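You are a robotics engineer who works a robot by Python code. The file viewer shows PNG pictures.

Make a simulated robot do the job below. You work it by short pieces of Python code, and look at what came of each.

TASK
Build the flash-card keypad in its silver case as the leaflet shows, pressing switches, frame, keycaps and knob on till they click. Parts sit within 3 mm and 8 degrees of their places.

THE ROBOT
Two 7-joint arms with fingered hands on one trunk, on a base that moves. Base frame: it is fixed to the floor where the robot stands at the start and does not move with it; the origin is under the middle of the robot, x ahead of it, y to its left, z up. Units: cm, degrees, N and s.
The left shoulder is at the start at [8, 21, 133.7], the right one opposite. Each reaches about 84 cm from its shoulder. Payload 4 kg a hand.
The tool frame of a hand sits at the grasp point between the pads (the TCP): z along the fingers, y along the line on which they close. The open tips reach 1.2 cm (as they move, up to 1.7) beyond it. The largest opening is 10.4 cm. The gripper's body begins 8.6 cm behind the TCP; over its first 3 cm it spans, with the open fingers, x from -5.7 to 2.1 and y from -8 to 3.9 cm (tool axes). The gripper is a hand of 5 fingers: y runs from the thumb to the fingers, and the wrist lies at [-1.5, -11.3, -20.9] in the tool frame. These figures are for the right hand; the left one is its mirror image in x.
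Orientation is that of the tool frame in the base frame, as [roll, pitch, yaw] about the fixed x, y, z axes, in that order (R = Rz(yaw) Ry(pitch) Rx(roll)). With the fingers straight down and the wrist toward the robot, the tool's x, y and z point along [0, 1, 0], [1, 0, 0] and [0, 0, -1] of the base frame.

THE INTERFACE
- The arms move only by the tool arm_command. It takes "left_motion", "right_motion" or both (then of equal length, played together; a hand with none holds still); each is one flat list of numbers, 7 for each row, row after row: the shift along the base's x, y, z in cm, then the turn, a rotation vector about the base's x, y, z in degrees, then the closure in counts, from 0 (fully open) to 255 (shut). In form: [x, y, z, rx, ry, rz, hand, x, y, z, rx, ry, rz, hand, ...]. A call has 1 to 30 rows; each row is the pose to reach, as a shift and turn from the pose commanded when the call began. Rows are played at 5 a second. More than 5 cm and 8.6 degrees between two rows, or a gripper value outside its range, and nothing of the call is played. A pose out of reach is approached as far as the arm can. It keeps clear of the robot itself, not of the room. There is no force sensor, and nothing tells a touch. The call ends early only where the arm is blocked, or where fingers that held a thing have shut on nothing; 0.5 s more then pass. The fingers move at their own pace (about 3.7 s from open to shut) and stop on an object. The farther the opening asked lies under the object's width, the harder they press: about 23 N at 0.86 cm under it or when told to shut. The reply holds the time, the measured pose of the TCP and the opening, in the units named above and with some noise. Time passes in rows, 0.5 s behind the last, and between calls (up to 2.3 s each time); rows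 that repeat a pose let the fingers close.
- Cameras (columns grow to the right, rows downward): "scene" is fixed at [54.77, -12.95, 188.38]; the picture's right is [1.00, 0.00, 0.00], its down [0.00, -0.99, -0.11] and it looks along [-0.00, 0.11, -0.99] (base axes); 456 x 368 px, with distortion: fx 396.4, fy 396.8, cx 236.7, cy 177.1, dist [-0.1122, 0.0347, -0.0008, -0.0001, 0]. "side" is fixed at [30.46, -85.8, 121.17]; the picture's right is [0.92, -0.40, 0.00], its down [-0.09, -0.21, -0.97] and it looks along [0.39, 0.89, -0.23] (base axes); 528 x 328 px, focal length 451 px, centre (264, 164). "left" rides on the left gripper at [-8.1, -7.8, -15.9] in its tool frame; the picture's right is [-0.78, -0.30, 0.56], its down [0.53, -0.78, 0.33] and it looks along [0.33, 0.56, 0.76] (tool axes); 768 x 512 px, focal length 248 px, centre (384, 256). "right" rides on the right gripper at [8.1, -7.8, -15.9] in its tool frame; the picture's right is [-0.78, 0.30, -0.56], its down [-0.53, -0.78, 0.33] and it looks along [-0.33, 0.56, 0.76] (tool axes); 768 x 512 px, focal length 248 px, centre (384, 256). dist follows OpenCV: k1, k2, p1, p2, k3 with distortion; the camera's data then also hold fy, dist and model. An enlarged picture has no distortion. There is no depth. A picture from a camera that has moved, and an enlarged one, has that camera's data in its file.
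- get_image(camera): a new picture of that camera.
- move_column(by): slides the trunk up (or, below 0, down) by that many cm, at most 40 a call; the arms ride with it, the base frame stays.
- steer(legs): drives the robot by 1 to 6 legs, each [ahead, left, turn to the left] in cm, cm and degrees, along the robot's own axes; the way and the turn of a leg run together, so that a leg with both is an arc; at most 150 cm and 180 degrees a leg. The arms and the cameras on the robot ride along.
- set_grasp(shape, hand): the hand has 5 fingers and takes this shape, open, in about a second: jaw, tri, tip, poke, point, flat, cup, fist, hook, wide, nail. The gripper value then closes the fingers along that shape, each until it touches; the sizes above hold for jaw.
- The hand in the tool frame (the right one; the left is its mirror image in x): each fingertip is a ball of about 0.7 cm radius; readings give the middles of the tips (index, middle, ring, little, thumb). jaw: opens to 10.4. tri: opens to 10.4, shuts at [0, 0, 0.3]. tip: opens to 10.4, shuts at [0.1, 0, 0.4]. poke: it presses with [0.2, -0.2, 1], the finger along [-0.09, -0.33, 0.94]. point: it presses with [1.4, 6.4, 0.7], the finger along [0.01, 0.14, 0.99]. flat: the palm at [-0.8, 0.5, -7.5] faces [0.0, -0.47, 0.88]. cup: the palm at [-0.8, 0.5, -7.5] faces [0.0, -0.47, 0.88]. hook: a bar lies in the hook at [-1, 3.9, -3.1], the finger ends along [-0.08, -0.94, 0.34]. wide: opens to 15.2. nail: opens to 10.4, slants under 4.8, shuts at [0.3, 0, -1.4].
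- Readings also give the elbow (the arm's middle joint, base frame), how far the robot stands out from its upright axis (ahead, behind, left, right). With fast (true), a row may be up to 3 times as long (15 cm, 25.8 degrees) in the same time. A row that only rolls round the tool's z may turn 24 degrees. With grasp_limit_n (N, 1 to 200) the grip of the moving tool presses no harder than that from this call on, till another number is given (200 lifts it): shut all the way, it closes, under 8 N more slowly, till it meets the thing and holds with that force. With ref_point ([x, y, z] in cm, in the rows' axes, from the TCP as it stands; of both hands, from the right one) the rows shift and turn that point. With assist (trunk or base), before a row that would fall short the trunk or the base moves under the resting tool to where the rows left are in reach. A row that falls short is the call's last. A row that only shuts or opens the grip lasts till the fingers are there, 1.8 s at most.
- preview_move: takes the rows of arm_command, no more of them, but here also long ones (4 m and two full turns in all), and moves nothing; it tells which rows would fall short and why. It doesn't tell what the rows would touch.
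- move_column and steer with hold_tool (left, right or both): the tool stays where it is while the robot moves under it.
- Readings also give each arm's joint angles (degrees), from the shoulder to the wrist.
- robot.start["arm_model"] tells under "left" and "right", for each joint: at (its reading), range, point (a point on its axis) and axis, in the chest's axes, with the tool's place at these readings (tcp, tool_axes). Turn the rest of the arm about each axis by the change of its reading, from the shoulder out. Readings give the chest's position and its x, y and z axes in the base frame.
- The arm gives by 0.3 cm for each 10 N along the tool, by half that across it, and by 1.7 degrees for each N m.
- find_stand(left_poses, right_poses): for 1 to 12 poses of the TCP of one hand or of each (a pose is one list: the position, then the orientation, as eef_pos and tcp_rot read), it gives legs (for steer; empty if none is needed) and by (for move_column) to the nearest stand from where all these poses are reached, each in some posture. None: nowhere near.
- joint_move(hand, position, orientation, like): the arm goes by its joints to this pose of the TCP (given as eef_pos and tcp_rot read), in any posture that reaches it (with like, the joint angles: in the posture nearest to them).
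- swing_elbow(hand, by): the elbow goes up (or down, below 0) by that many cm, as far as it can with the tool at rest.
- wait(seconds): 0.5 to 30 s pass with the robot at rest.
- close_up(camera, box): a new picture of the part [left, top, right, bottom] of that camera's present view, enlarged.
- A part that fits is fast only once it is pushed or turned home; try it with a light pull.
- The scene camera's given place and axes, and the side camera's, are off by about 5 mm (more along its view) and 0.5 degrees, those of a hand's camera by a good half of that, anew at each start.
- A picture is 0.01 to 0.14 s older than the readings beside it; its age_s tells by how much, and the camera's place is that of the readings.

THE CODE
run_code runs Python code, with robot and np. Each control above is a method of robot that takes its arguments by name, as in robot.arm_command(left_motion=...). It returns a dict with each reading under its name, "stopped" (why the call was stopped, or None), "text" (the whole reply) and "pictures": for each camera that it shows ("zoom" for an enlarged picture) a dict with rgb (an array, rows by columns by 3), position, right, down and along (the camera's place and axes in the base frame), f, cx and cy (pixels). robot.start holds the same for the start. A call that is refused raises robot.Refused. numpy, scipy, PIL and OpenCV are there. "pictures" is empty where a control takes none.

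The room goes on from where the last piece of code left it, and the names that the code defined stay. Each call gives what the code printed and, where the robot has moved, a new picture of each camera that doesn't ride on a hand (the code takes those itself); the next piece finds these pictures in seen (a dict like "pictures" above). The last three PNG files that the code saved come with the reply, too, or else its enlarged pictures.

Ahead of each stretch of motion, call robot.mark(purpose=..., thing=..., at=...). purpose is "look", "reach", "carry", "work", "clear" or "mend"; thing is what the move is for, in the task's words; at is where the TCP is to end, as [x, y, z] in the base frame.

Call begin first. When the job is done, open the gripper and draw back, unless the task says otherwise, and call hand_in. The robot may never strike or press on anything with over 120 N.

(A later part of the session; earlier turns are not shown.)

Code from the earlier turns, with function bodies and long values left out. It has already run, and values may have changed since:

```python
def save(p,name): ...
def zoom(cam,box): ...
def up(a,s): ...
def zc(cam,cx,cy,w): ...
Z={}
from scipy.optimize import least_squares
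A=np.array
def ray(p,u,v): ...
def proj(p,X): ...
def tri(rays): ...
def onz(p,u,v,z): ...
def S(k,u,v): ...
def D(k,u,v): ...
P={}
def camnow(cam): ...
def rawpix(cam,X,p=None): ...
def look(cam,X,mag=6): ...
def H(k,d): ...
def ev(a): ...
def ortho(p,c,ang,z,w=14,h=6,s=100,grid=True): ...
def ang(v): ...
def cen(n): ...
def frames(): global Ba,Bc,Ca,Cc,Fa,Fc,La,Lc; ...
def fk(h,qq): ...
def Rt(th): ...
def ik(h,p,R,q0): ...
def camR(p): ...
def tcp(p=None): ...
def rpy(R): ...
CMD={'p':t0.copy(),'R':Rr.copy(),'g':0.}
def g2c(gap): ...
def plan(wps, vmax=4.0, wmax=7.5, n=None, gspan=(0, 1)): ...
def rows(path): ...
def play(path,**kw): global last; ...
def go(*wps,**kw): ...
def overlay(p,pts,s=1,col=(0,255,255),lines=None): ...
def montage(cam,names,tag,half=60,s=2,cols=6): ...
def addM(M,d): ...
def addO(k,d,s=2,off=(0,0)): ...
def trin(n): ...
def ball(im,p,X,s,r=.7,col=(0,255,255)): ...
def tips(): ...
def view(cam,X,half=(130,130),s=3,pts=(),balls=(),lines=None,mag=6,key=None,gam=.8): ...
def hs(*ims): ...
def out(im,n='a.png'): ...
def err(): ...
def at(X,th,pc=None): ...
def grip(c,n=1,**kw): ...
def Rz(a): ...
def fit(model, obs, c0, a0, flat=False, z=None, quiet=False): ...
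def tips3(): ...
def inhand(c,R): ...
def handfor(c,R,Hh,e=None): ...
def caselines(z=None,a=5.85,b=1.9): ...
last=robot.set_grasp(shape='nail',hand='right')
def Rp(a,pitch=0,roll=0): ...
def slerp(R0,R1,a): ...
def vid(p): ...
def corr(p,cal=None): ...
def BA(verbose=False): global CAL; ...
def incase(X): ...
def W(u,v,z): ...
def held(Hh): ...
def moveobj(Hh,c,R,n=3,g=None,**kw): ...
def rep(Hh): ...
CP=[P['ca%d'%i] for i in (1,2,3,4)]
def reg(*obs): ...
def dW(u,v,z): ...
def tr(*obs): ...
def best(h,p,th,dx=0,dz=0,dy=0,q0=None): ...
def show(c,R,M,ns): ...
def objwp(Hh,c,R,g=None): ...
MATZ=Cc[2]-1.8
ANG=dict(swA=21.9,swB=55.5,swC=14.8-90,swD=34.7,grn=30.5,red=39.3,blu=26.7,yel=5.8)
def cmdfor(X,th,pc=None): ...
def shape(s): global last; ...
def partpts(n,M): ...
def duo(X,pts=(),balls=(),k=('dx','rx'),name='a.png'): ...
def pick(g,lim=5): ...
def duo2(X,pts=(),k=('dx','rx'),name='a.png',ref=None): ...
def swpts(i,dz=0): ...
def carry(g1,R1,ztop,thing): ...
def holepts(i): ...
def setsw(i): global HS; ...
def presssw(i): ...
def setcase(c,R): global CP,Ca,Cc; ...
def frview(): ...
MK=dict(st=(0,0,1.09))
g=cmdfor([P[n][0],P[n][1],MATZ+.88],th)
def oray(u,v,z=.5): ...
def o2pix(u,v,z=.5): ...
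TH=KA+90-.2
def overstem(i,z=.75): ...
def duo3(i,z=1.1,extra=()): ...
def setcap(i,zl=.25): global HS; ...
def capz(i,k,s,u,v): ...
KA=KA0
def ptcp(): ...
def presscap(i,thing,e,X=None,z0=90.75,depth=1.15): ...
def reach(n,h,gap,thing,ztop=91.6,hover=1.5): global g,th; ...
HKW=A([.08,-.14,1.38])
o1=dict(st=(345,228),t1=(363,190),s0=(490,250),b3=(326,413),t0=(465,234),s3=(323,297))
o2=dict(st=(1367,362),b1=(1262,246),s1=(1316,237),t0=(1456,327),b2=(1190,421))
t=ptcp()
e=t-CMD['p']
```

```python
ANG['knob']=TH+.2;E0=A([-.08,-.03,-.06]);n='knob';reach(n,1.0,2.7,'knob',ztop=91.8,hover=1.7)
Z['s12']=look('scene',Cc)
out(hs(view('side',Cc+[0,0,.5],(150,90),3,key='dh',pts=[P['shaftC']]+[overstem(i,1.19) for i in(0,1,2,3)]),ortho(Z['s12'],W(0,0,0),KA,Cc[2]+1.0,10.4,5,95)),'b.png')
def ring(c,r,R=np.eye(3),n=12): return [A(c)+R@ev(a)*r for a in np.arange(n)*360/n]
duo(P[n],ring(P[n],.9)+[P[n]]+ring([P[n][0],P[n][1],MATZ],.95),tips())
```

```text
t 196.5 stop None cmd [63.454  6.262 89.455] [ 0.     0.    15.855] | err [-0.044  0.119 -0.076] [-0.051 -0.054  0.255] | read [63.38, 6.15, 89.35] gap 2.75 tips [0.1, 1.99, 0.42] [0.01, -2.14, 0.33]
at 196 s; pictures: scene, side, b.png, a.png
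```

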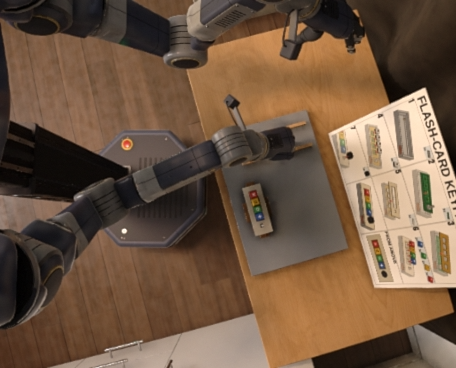

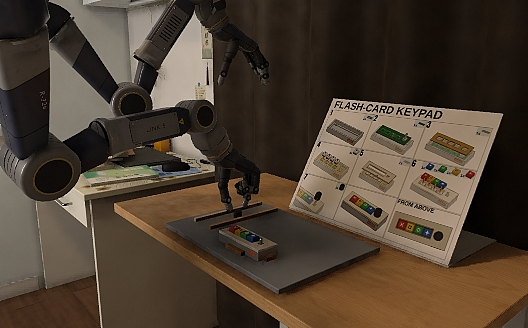

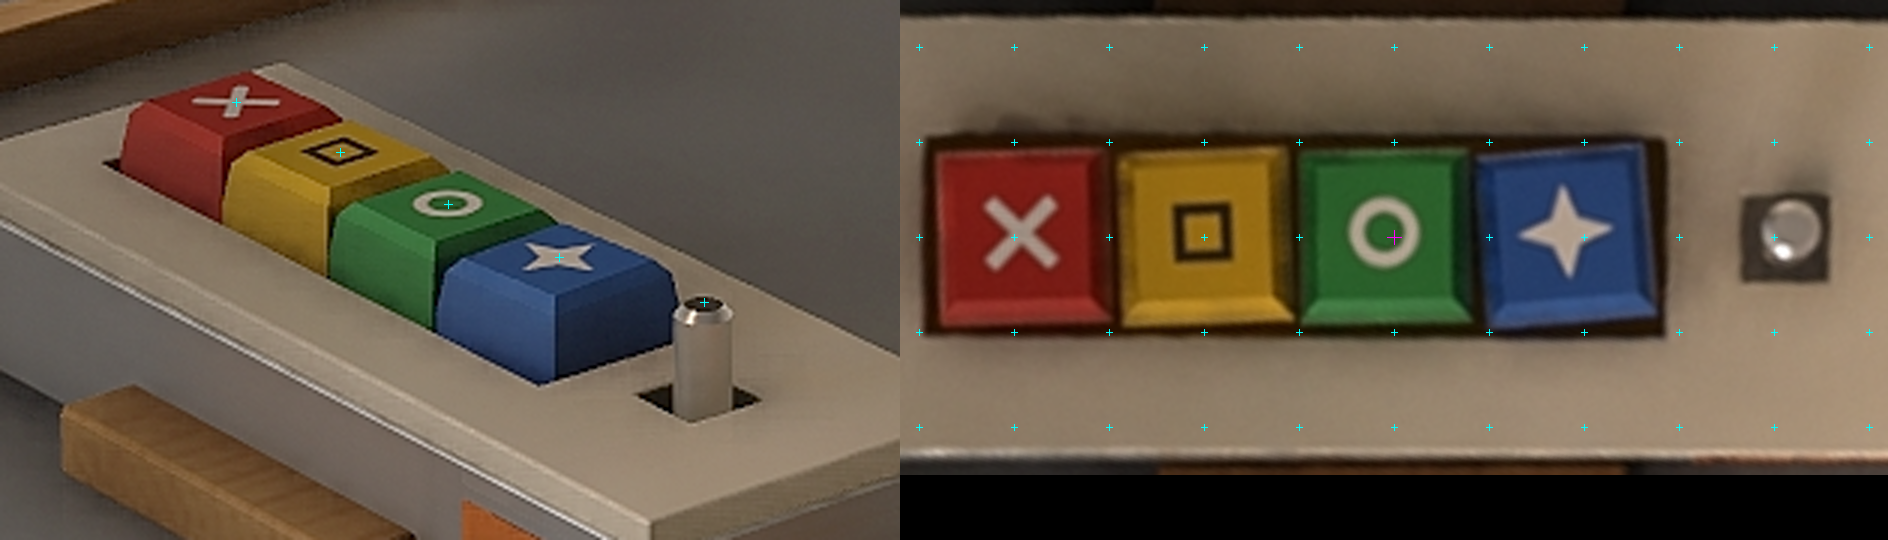

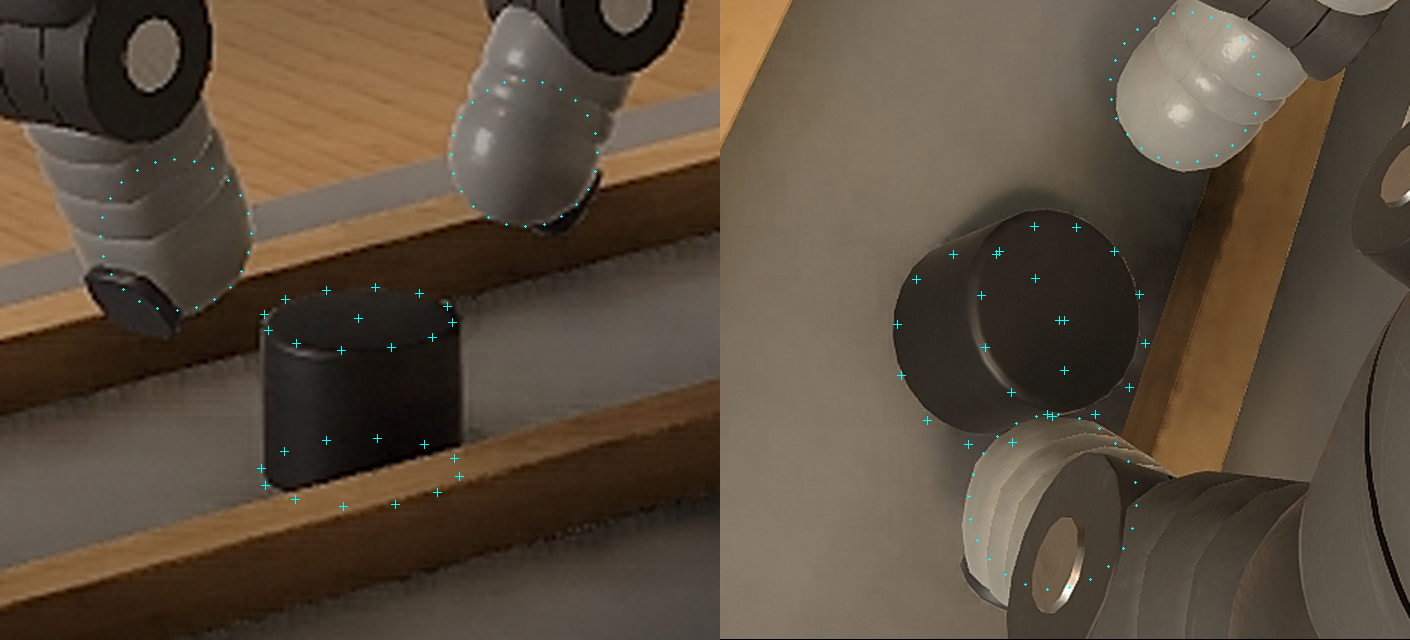

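```python
pick(g+CMD['R']@A([.02,0,0]))
duo(P[n],ring(P[n],.9)+[P[n]])
```

```text
t 198.8 stop None cmd [63.449  6.281 87.755] [ 0.     0.    15.855] | err [-0.048  0.112 -0.086] [ 0.024 -0.056  0.359] | read [63.35, 6.27, 87.66] gap 1.73 tips [0.09, 1.38, 0.45] [0.0, -1.57, 0.33]
at 199 s; pictures: scene, side, a.png
```

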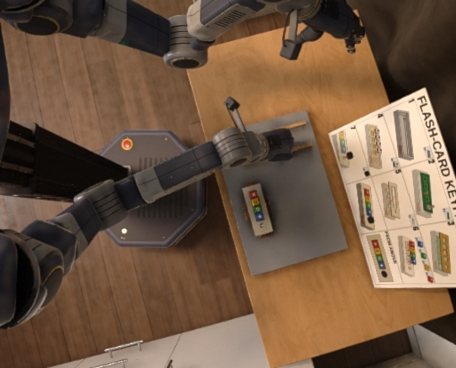

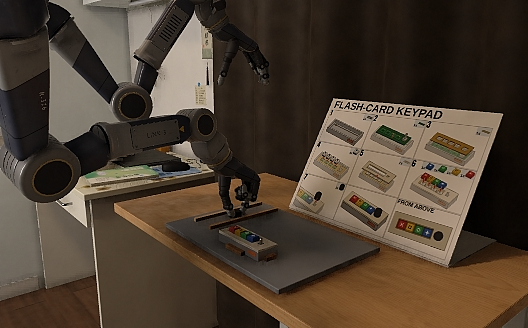

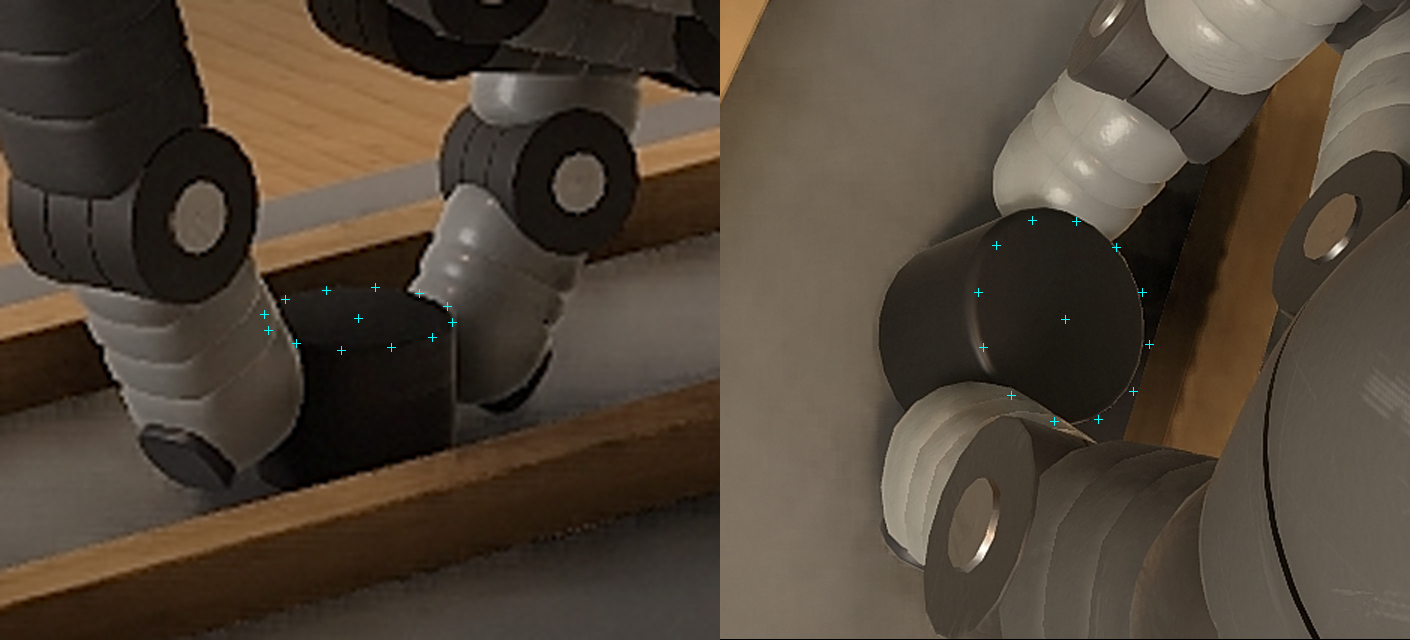

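```python
SH=P['shaftC']+dW(-.005,-.01,0);E0=A([-.06,-.03,-.06])
carry(cmdfor(SH+[0,0,.3],TH,[.04,-.1,1.42]),Rt(TH),92.3,'knob')
for i in range(4): P['cap%d'%i]=overstem(i,1.19)
def knobview(c=None,R=np.eye(3)):
    pts=[P['cap%d'%i] for i in range(4)]+[SH]
    if c is not None: pts+=ring(c,.95,R,24)+ring(c+R[:,2]*1.5,.95,R,24)
    X=SH+[0,0,.7]
    out(hs(view('side',X,(75,70),5,pts=pts,key='dx',gam=.6),view('right',X+dW(-1.2,0,0),(330,233),1.5,pts=pts,key='rx',gam=.6)))
knobview()
```

```text
t 203.0 stop None cmd [ 60.576 -14.304  91.317] [ 0.     0.    15.855] | err [ 0.124 -0.    -0.019] [ 0.027 -0.061  0.367] | read [60.38, -14.43, 91.21] gap 1.74 tips [0.09, 1.38, 0.45] [0.0, -1.57, 0.33]
at 203 s; pictures: scene, side, a.png
```

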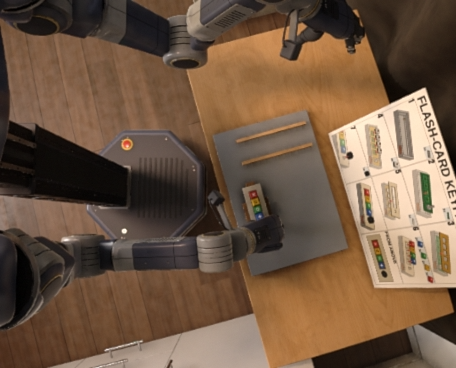

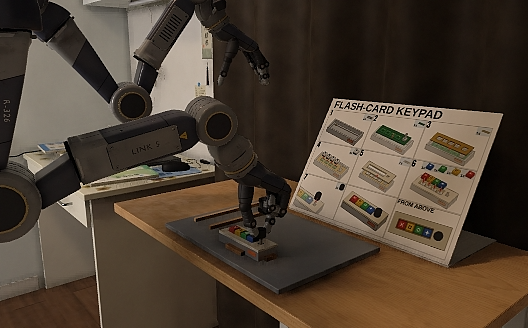

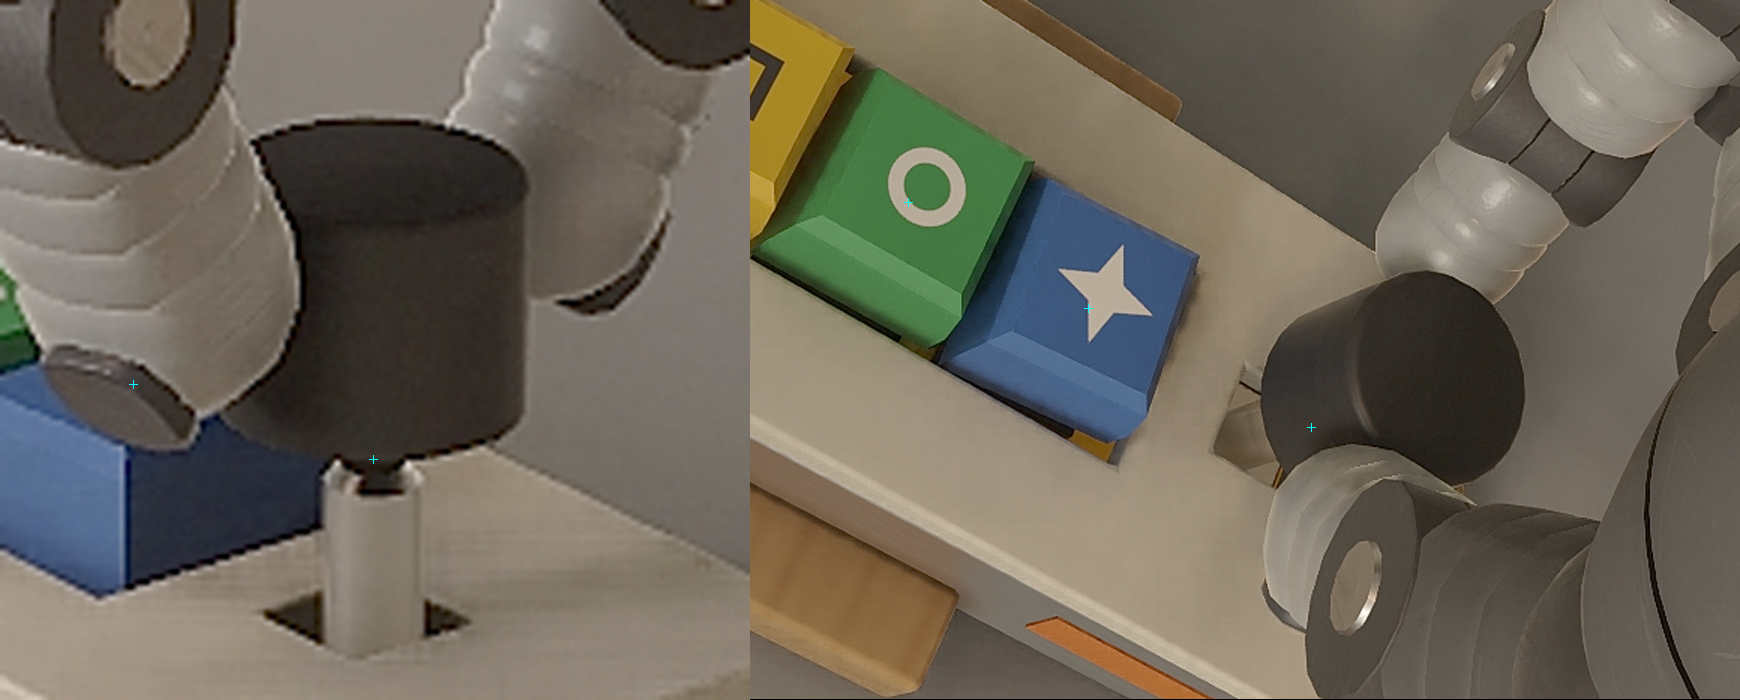

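```python
reg(('rx',1.5,750,dict(cap2=(927,186),cap3=(1106,292))))
def knobfit(o1,o2,c0):
    O=[(corr(Z['dx']),A(o1)/5),(corr(Z['rx']),(A(o2)-[750,0])/1.5)]
    an=np.linspace(0,2*np.pi,180,endpoint=False);N=np.stack([np.cos(an),np.sin(an)],1)
    def f(x):
        R=Rp(Ca,x[4],x[3]);r,h=x[5],x[6]
        X=A(sum([ring(x[:3]+R[:,2]*z,rr,R,72) for z,rr in((0,r-.06),(.06,r),(h-.06,r),(h,r-.06))],[]));res=[]
        for q,uv in O:
            sup=(proj(q,X)@N.T).max(0);res+=list((uv@N.T-sup).max(1))
        return np.r_[res,x[3:5]/4,(r-.92)/.05,(h-1.52)/.03]
    s=least_squares(f,np.r_[c0,0,0,.92,1.52],diff_step=None,x_scale=[1,1,1,30,30,1,1]);print(incase(s.x[:3]),s.x[3:],np.sqrt(np.diag(np.linalg.inv(s.jac.T@s.jac))),np.round(s.fun,1))
    return s.x[:3],Rp(Ca,s.x[4],s.x[3])
Kc,KR=knobfit([(370,116),(290,129),(470,133),(527,180),(527,300),(526,400),(490,440),(420,458),(300,453),(240,433),(219,410)],[(1261,385),(1275,335),(1295,318),(1345,295),(1425,270),(1480,287),(1512,335),(1525,390),(1512,448),(1475,480),(1270,440)],SH+[0,0,.3])
print(incase(SH))
```

```text
reg [-0.121  0.116 -0.039 -0.066 -0.069 -0.002] [-0.2  0.1 -0.2  0.3]
[4.165 0.009 1.806] [-0.143  0.724  0.946  1.525] [0.019 0.014 0.016 1.001 1.114 0.007 0.019] [-0.1 -0.8 -0.5 -0.4 -0.5 -0.   0.1 -0.4 -0.4  0.5  0.1  0.1  1.9 -0.4 -0.6 -1.1  1.8 -0.6 -0.1  0.9 -0.3 -0.7 -0.   0.2  0.5  0.2]
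[4.171 0.023 1.452]
at 203 s; pictures: none, as the robot has not moved
```

```python
p=CMD['p']+dW(.006,.014,0);R=CMD['R']
play([(p-[0,0,d],R,255.) for d in(.2,.4,.6,.85,1.1,1.2)])
knobview(W(4.171,.023,.606))
```

```text
t 204.5 stop None cmd [ 60.591 -14.306  90.117] [ 0.     0.    15.855] | err [-0.13  -0.052  0.056] [-0.027 -0.073  0.241] | read [60.52, -14.47, 90.06] gap 1.74 tips [0.11, 1.5, 0.46] [0.17, -1.45, 0.32]
at 204 s; pictures: scene, side, a.png
```

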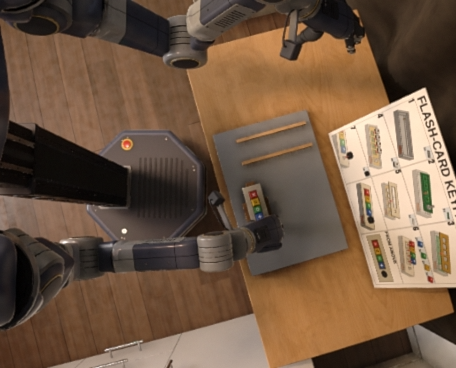

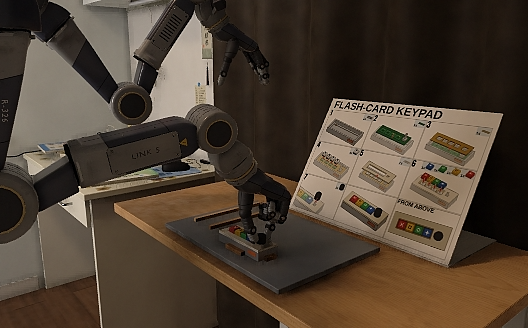

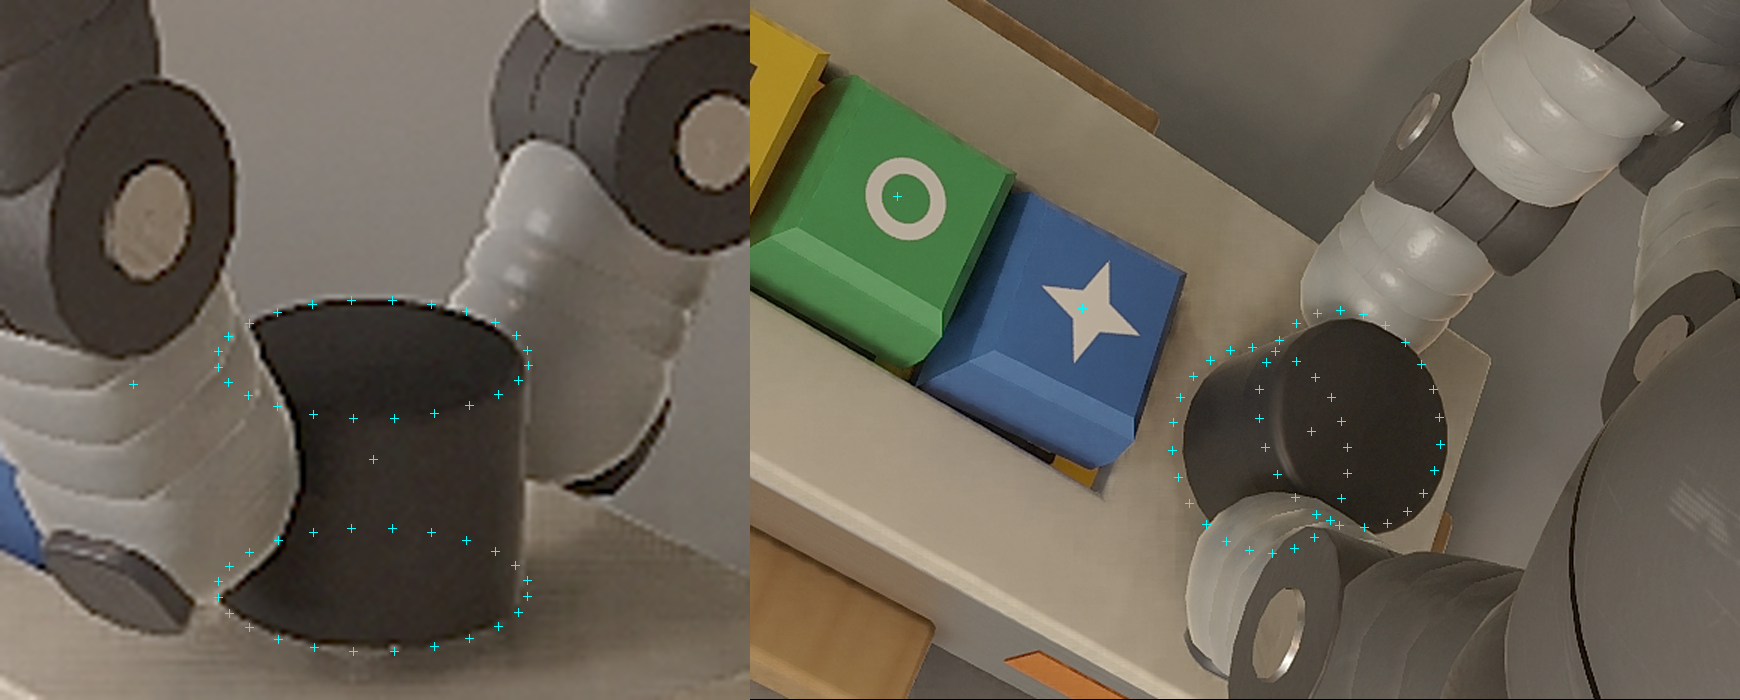

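```python
p=CMD['p'];R=CMD['R']
play([(p,R,g2c(2.3)),(p+[0,0,.8],R,g2c(2.3))])
def kv(z=.606): 
    c=W(4.171,.023,z);return view('side',SH+[0,0,.2],(60,60),5,pts=ring(c,.95,n=24)+ring(c+[0,0,1.5],.95,n=24),gam=.6)
i1=kv()
presscap(None,'knob',A([-.06,-.03,0]),X=SH,z0=91.6,depth=1.35)
out(hs(i1,kv()))
```

```text
t 205.8 stop None cmd [ 60.591 -14.306  90.917] [ 0.     0.    15.855] | err [ 0.04  -0.043  0.1  ] [ 0.013 -0.079  0.247] | read [60.37, -14.31, 90.95] gap 2.26 tips [0.0, 1.78, 0.41] [-0.01, -1.83, 0.3]
t 208.5 stop None cmd [ 60.584 -14.259  90.25 ] [ 0.     0.    15.855] | err [0.007 0.167 0.763] [-0.626 -0.023  0.201] | read [60.57, -14.19, 90.94] gap 0.34 tips [0.09, 0.65, 0.41] [0.01, -1.03, 0.27]
at 208 s; pictures: scene, side, a.png
```

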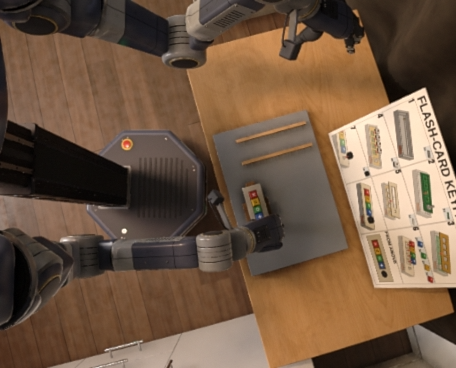

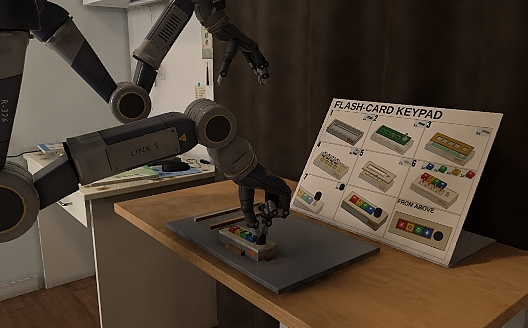

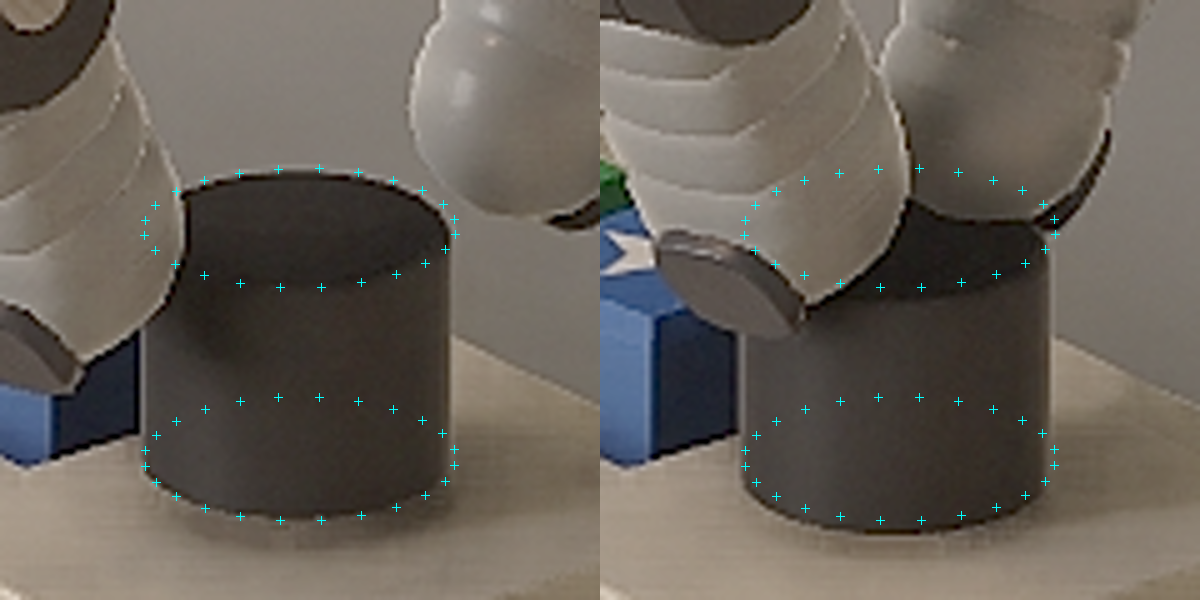

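```python
q0=A([60.59,-14.306,90.0]);R=CMD['R'];c=g2c(2.5)
robot.mark(purpose='work',thing='knob',at=list(q0+[0,0,.35]))
play([(q0+[0,0,1.0],R,247.),(q0+[0,0,1.35],R,247.),(q0+[0,0,1.35],R,c),(q0+[0,0,.6],R,c),(q0,R,c),(q0,R,255.),(q0,R,255.)],grasp_limit_n=2)
i1=view('side',Cc+[0,0,.2],(200,120),2.3,pts=CP+[P['cap%d'%i] for i in range(4)])
play([(q0+[0,0,.18],R,255.),(q0+[0,0,.35],R,255.)])
out(hs(i1,view('side',Cc+[0,0,.2],(200,120),2.3,pts=CP+[P['cap%d'%i] for i in range(4)])));out(kv(.495),'b.png')
```

```text
t 211.6 stop None cmd [ 60.59  -14.306  90.   ] [ 0.     0.    15.855] | err [-0.046 -0.112  0.045] [-0.034 -0.071  0.245] | read [60.49, -14.45, 89.95] gap 1.48 tips [0.04, 1.4, 0.36] [-0.01, -1.63, 0.33]
t 212.3 stop None cmd [ 60.59  -14.306  90.35 ] [ 0.     0.    15.855] | err [-0.031 -0.018 -0.15 ] [ 0.002 -0.066  0.292] | read [60.52, -14.42, 90.16] gap 1.43 tips [0.13, 1.41, 0.51] [-0.01, -1.63, 0.33]
at 212 s; pictures: scene, side, a.png, b.png
```

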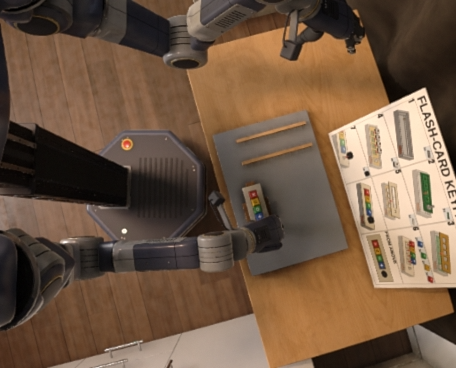

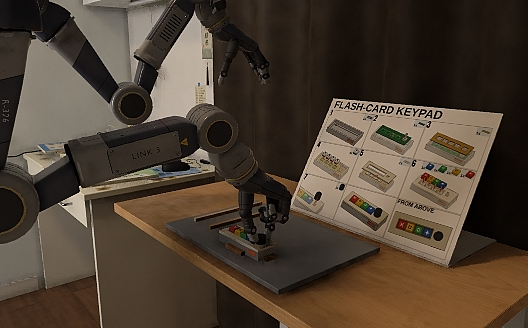

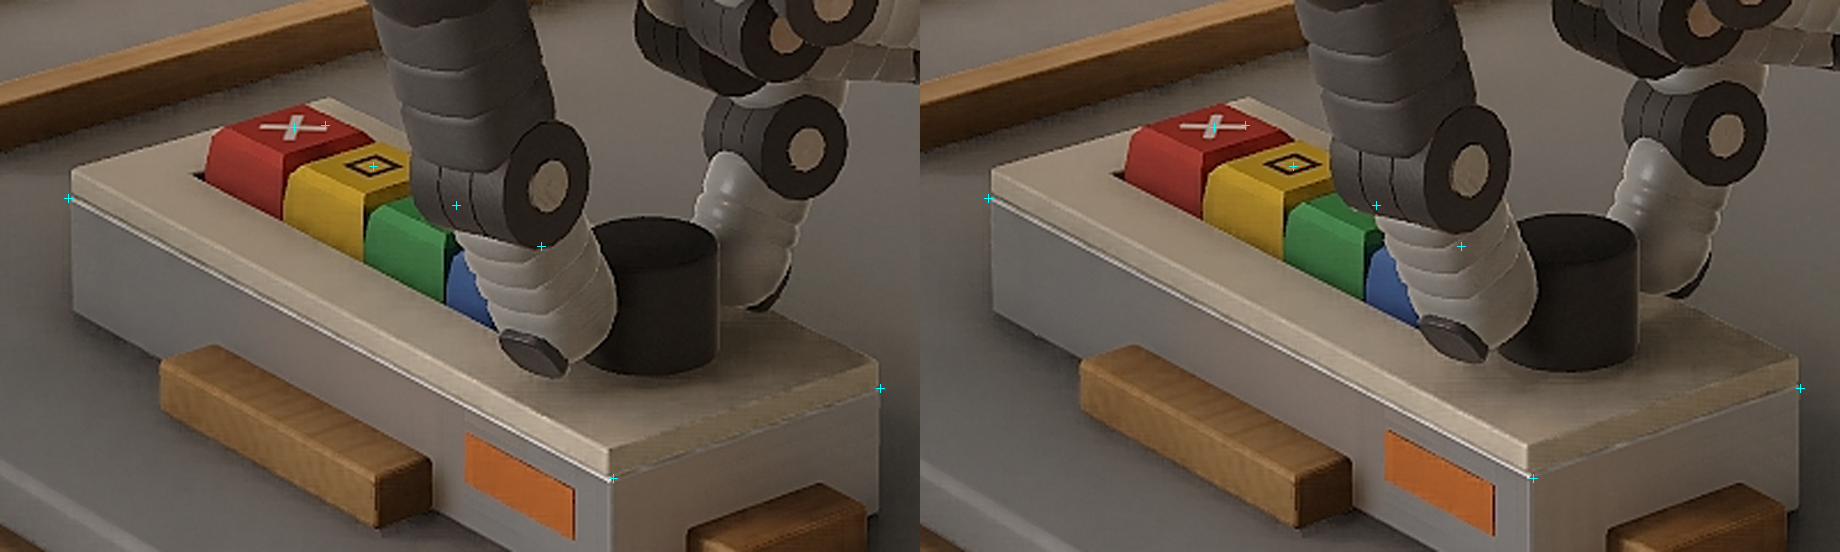

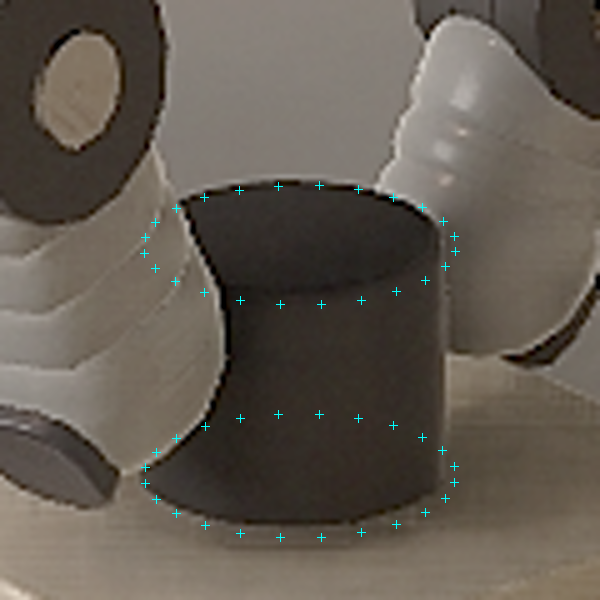

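```python
end=A([50,-25,103.])
robot.mark(purpose='clear',thing='keypad',at=list(end))
c=g2c(3.0)
play([(q0+[0,0,.1],R,255.),(q0+[0,0,.1],R,c)])
go((q0+[0,0,3.5],None,g2c(4.5)),(end,5,0.),vmax=2.0)
Z['s13']=look('scene',Cc)
out(ortho(Z['s13'],Cc,KA,Cc[2]+1.0),'b.png')
c=W(4.171,.023,.495)
out(view('side',Cc+[0,0,.3],(200,130),3.4,pts=[P['cap%d'%i] for i in range(4)]+ring(c,.95,n=12)))
```

```text
t 213.7 stop None cmd [ 60.59  -14.306  90.1  ] [ 0.     0.    15.855] | err [-0.024 -0.037  0.058] [ 0.036 -0.05   0.336] | read [60.49, -14.43, 89.9] gap 3.1 tips [-0.05, 2.21, 0.44] [0.04, -2.26, 0.33]
t 216.8 stop None cmd [ 50. -25. 103.] [0. 0. 5.] | err [ 0.056 -0.021  0.081] [-0.017 -0.082  0.37 ] | read [49.93, -25.14, 102.89] gap 8.98 tips [0.03, 5.91, 0.16] [-0.01, -5.91, 0.1]
at 221 s; pictures: scene, side, b.png, a.png
```

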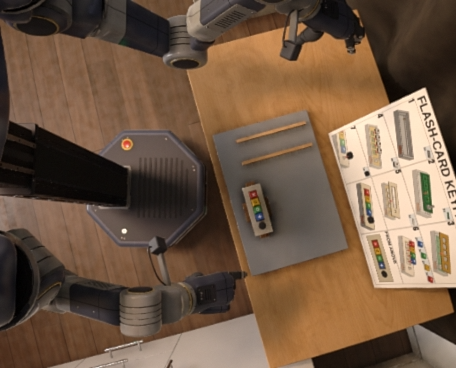

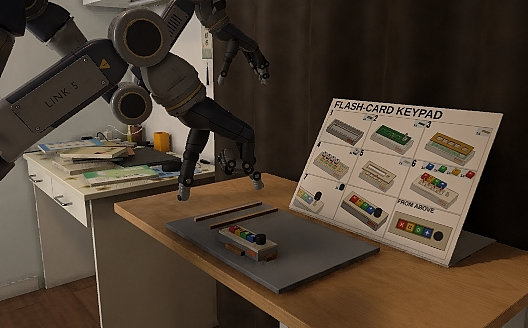

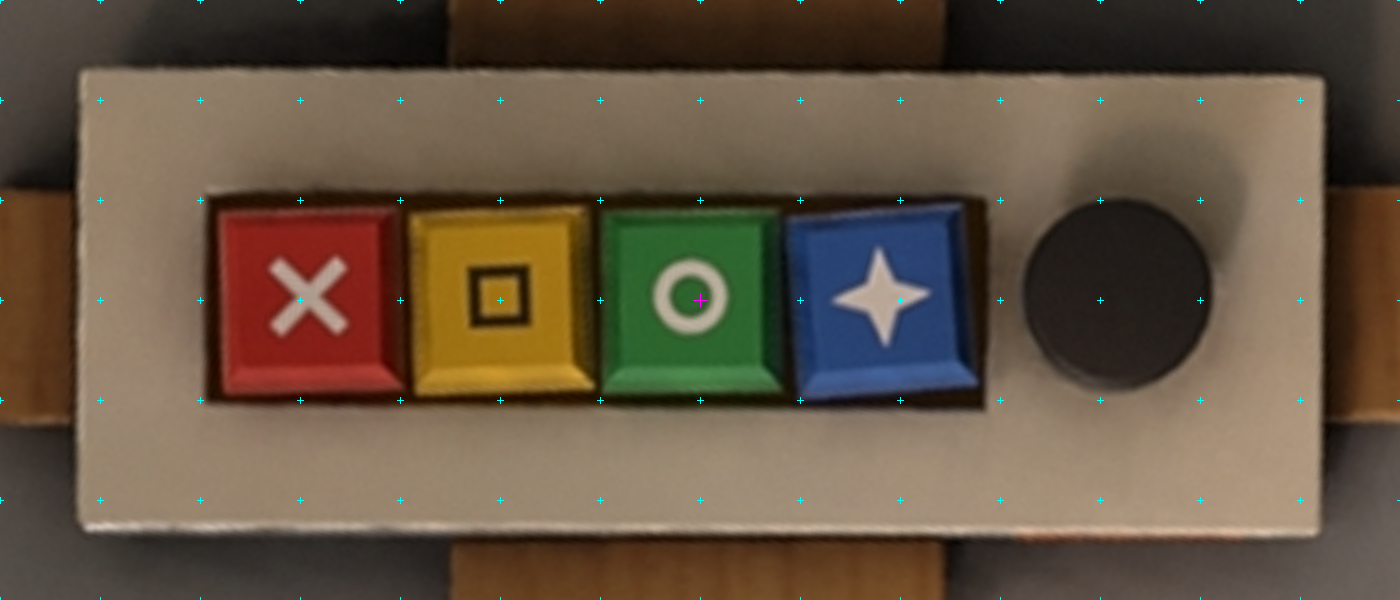

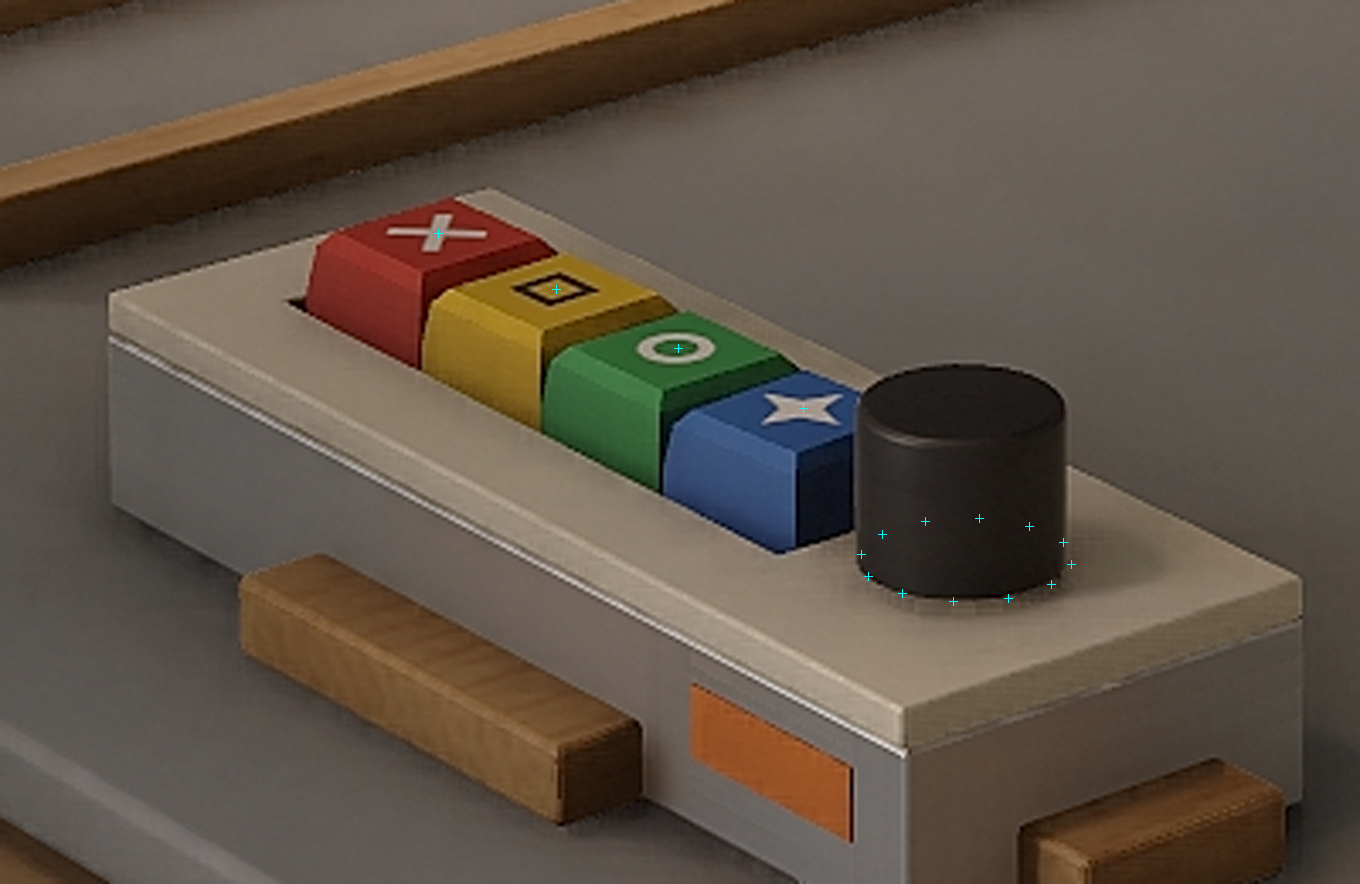

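```python
out(kv(.606))
```

```text
at 224 s; pictures: a.png
```

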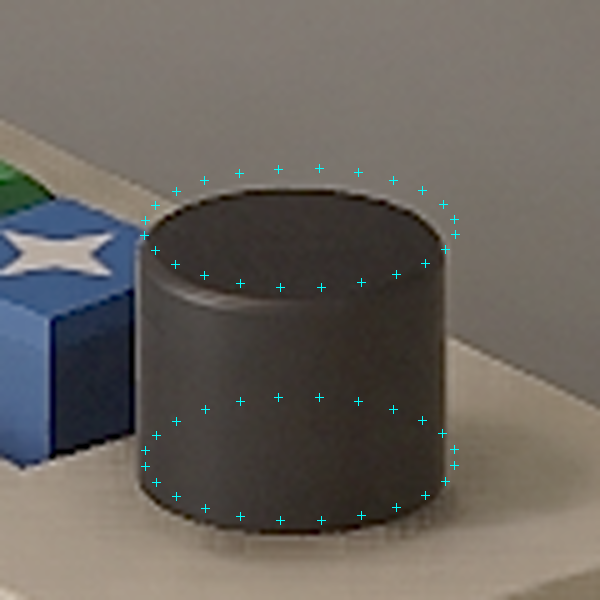

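Request:
hand_in()

```text
Handed in.
```

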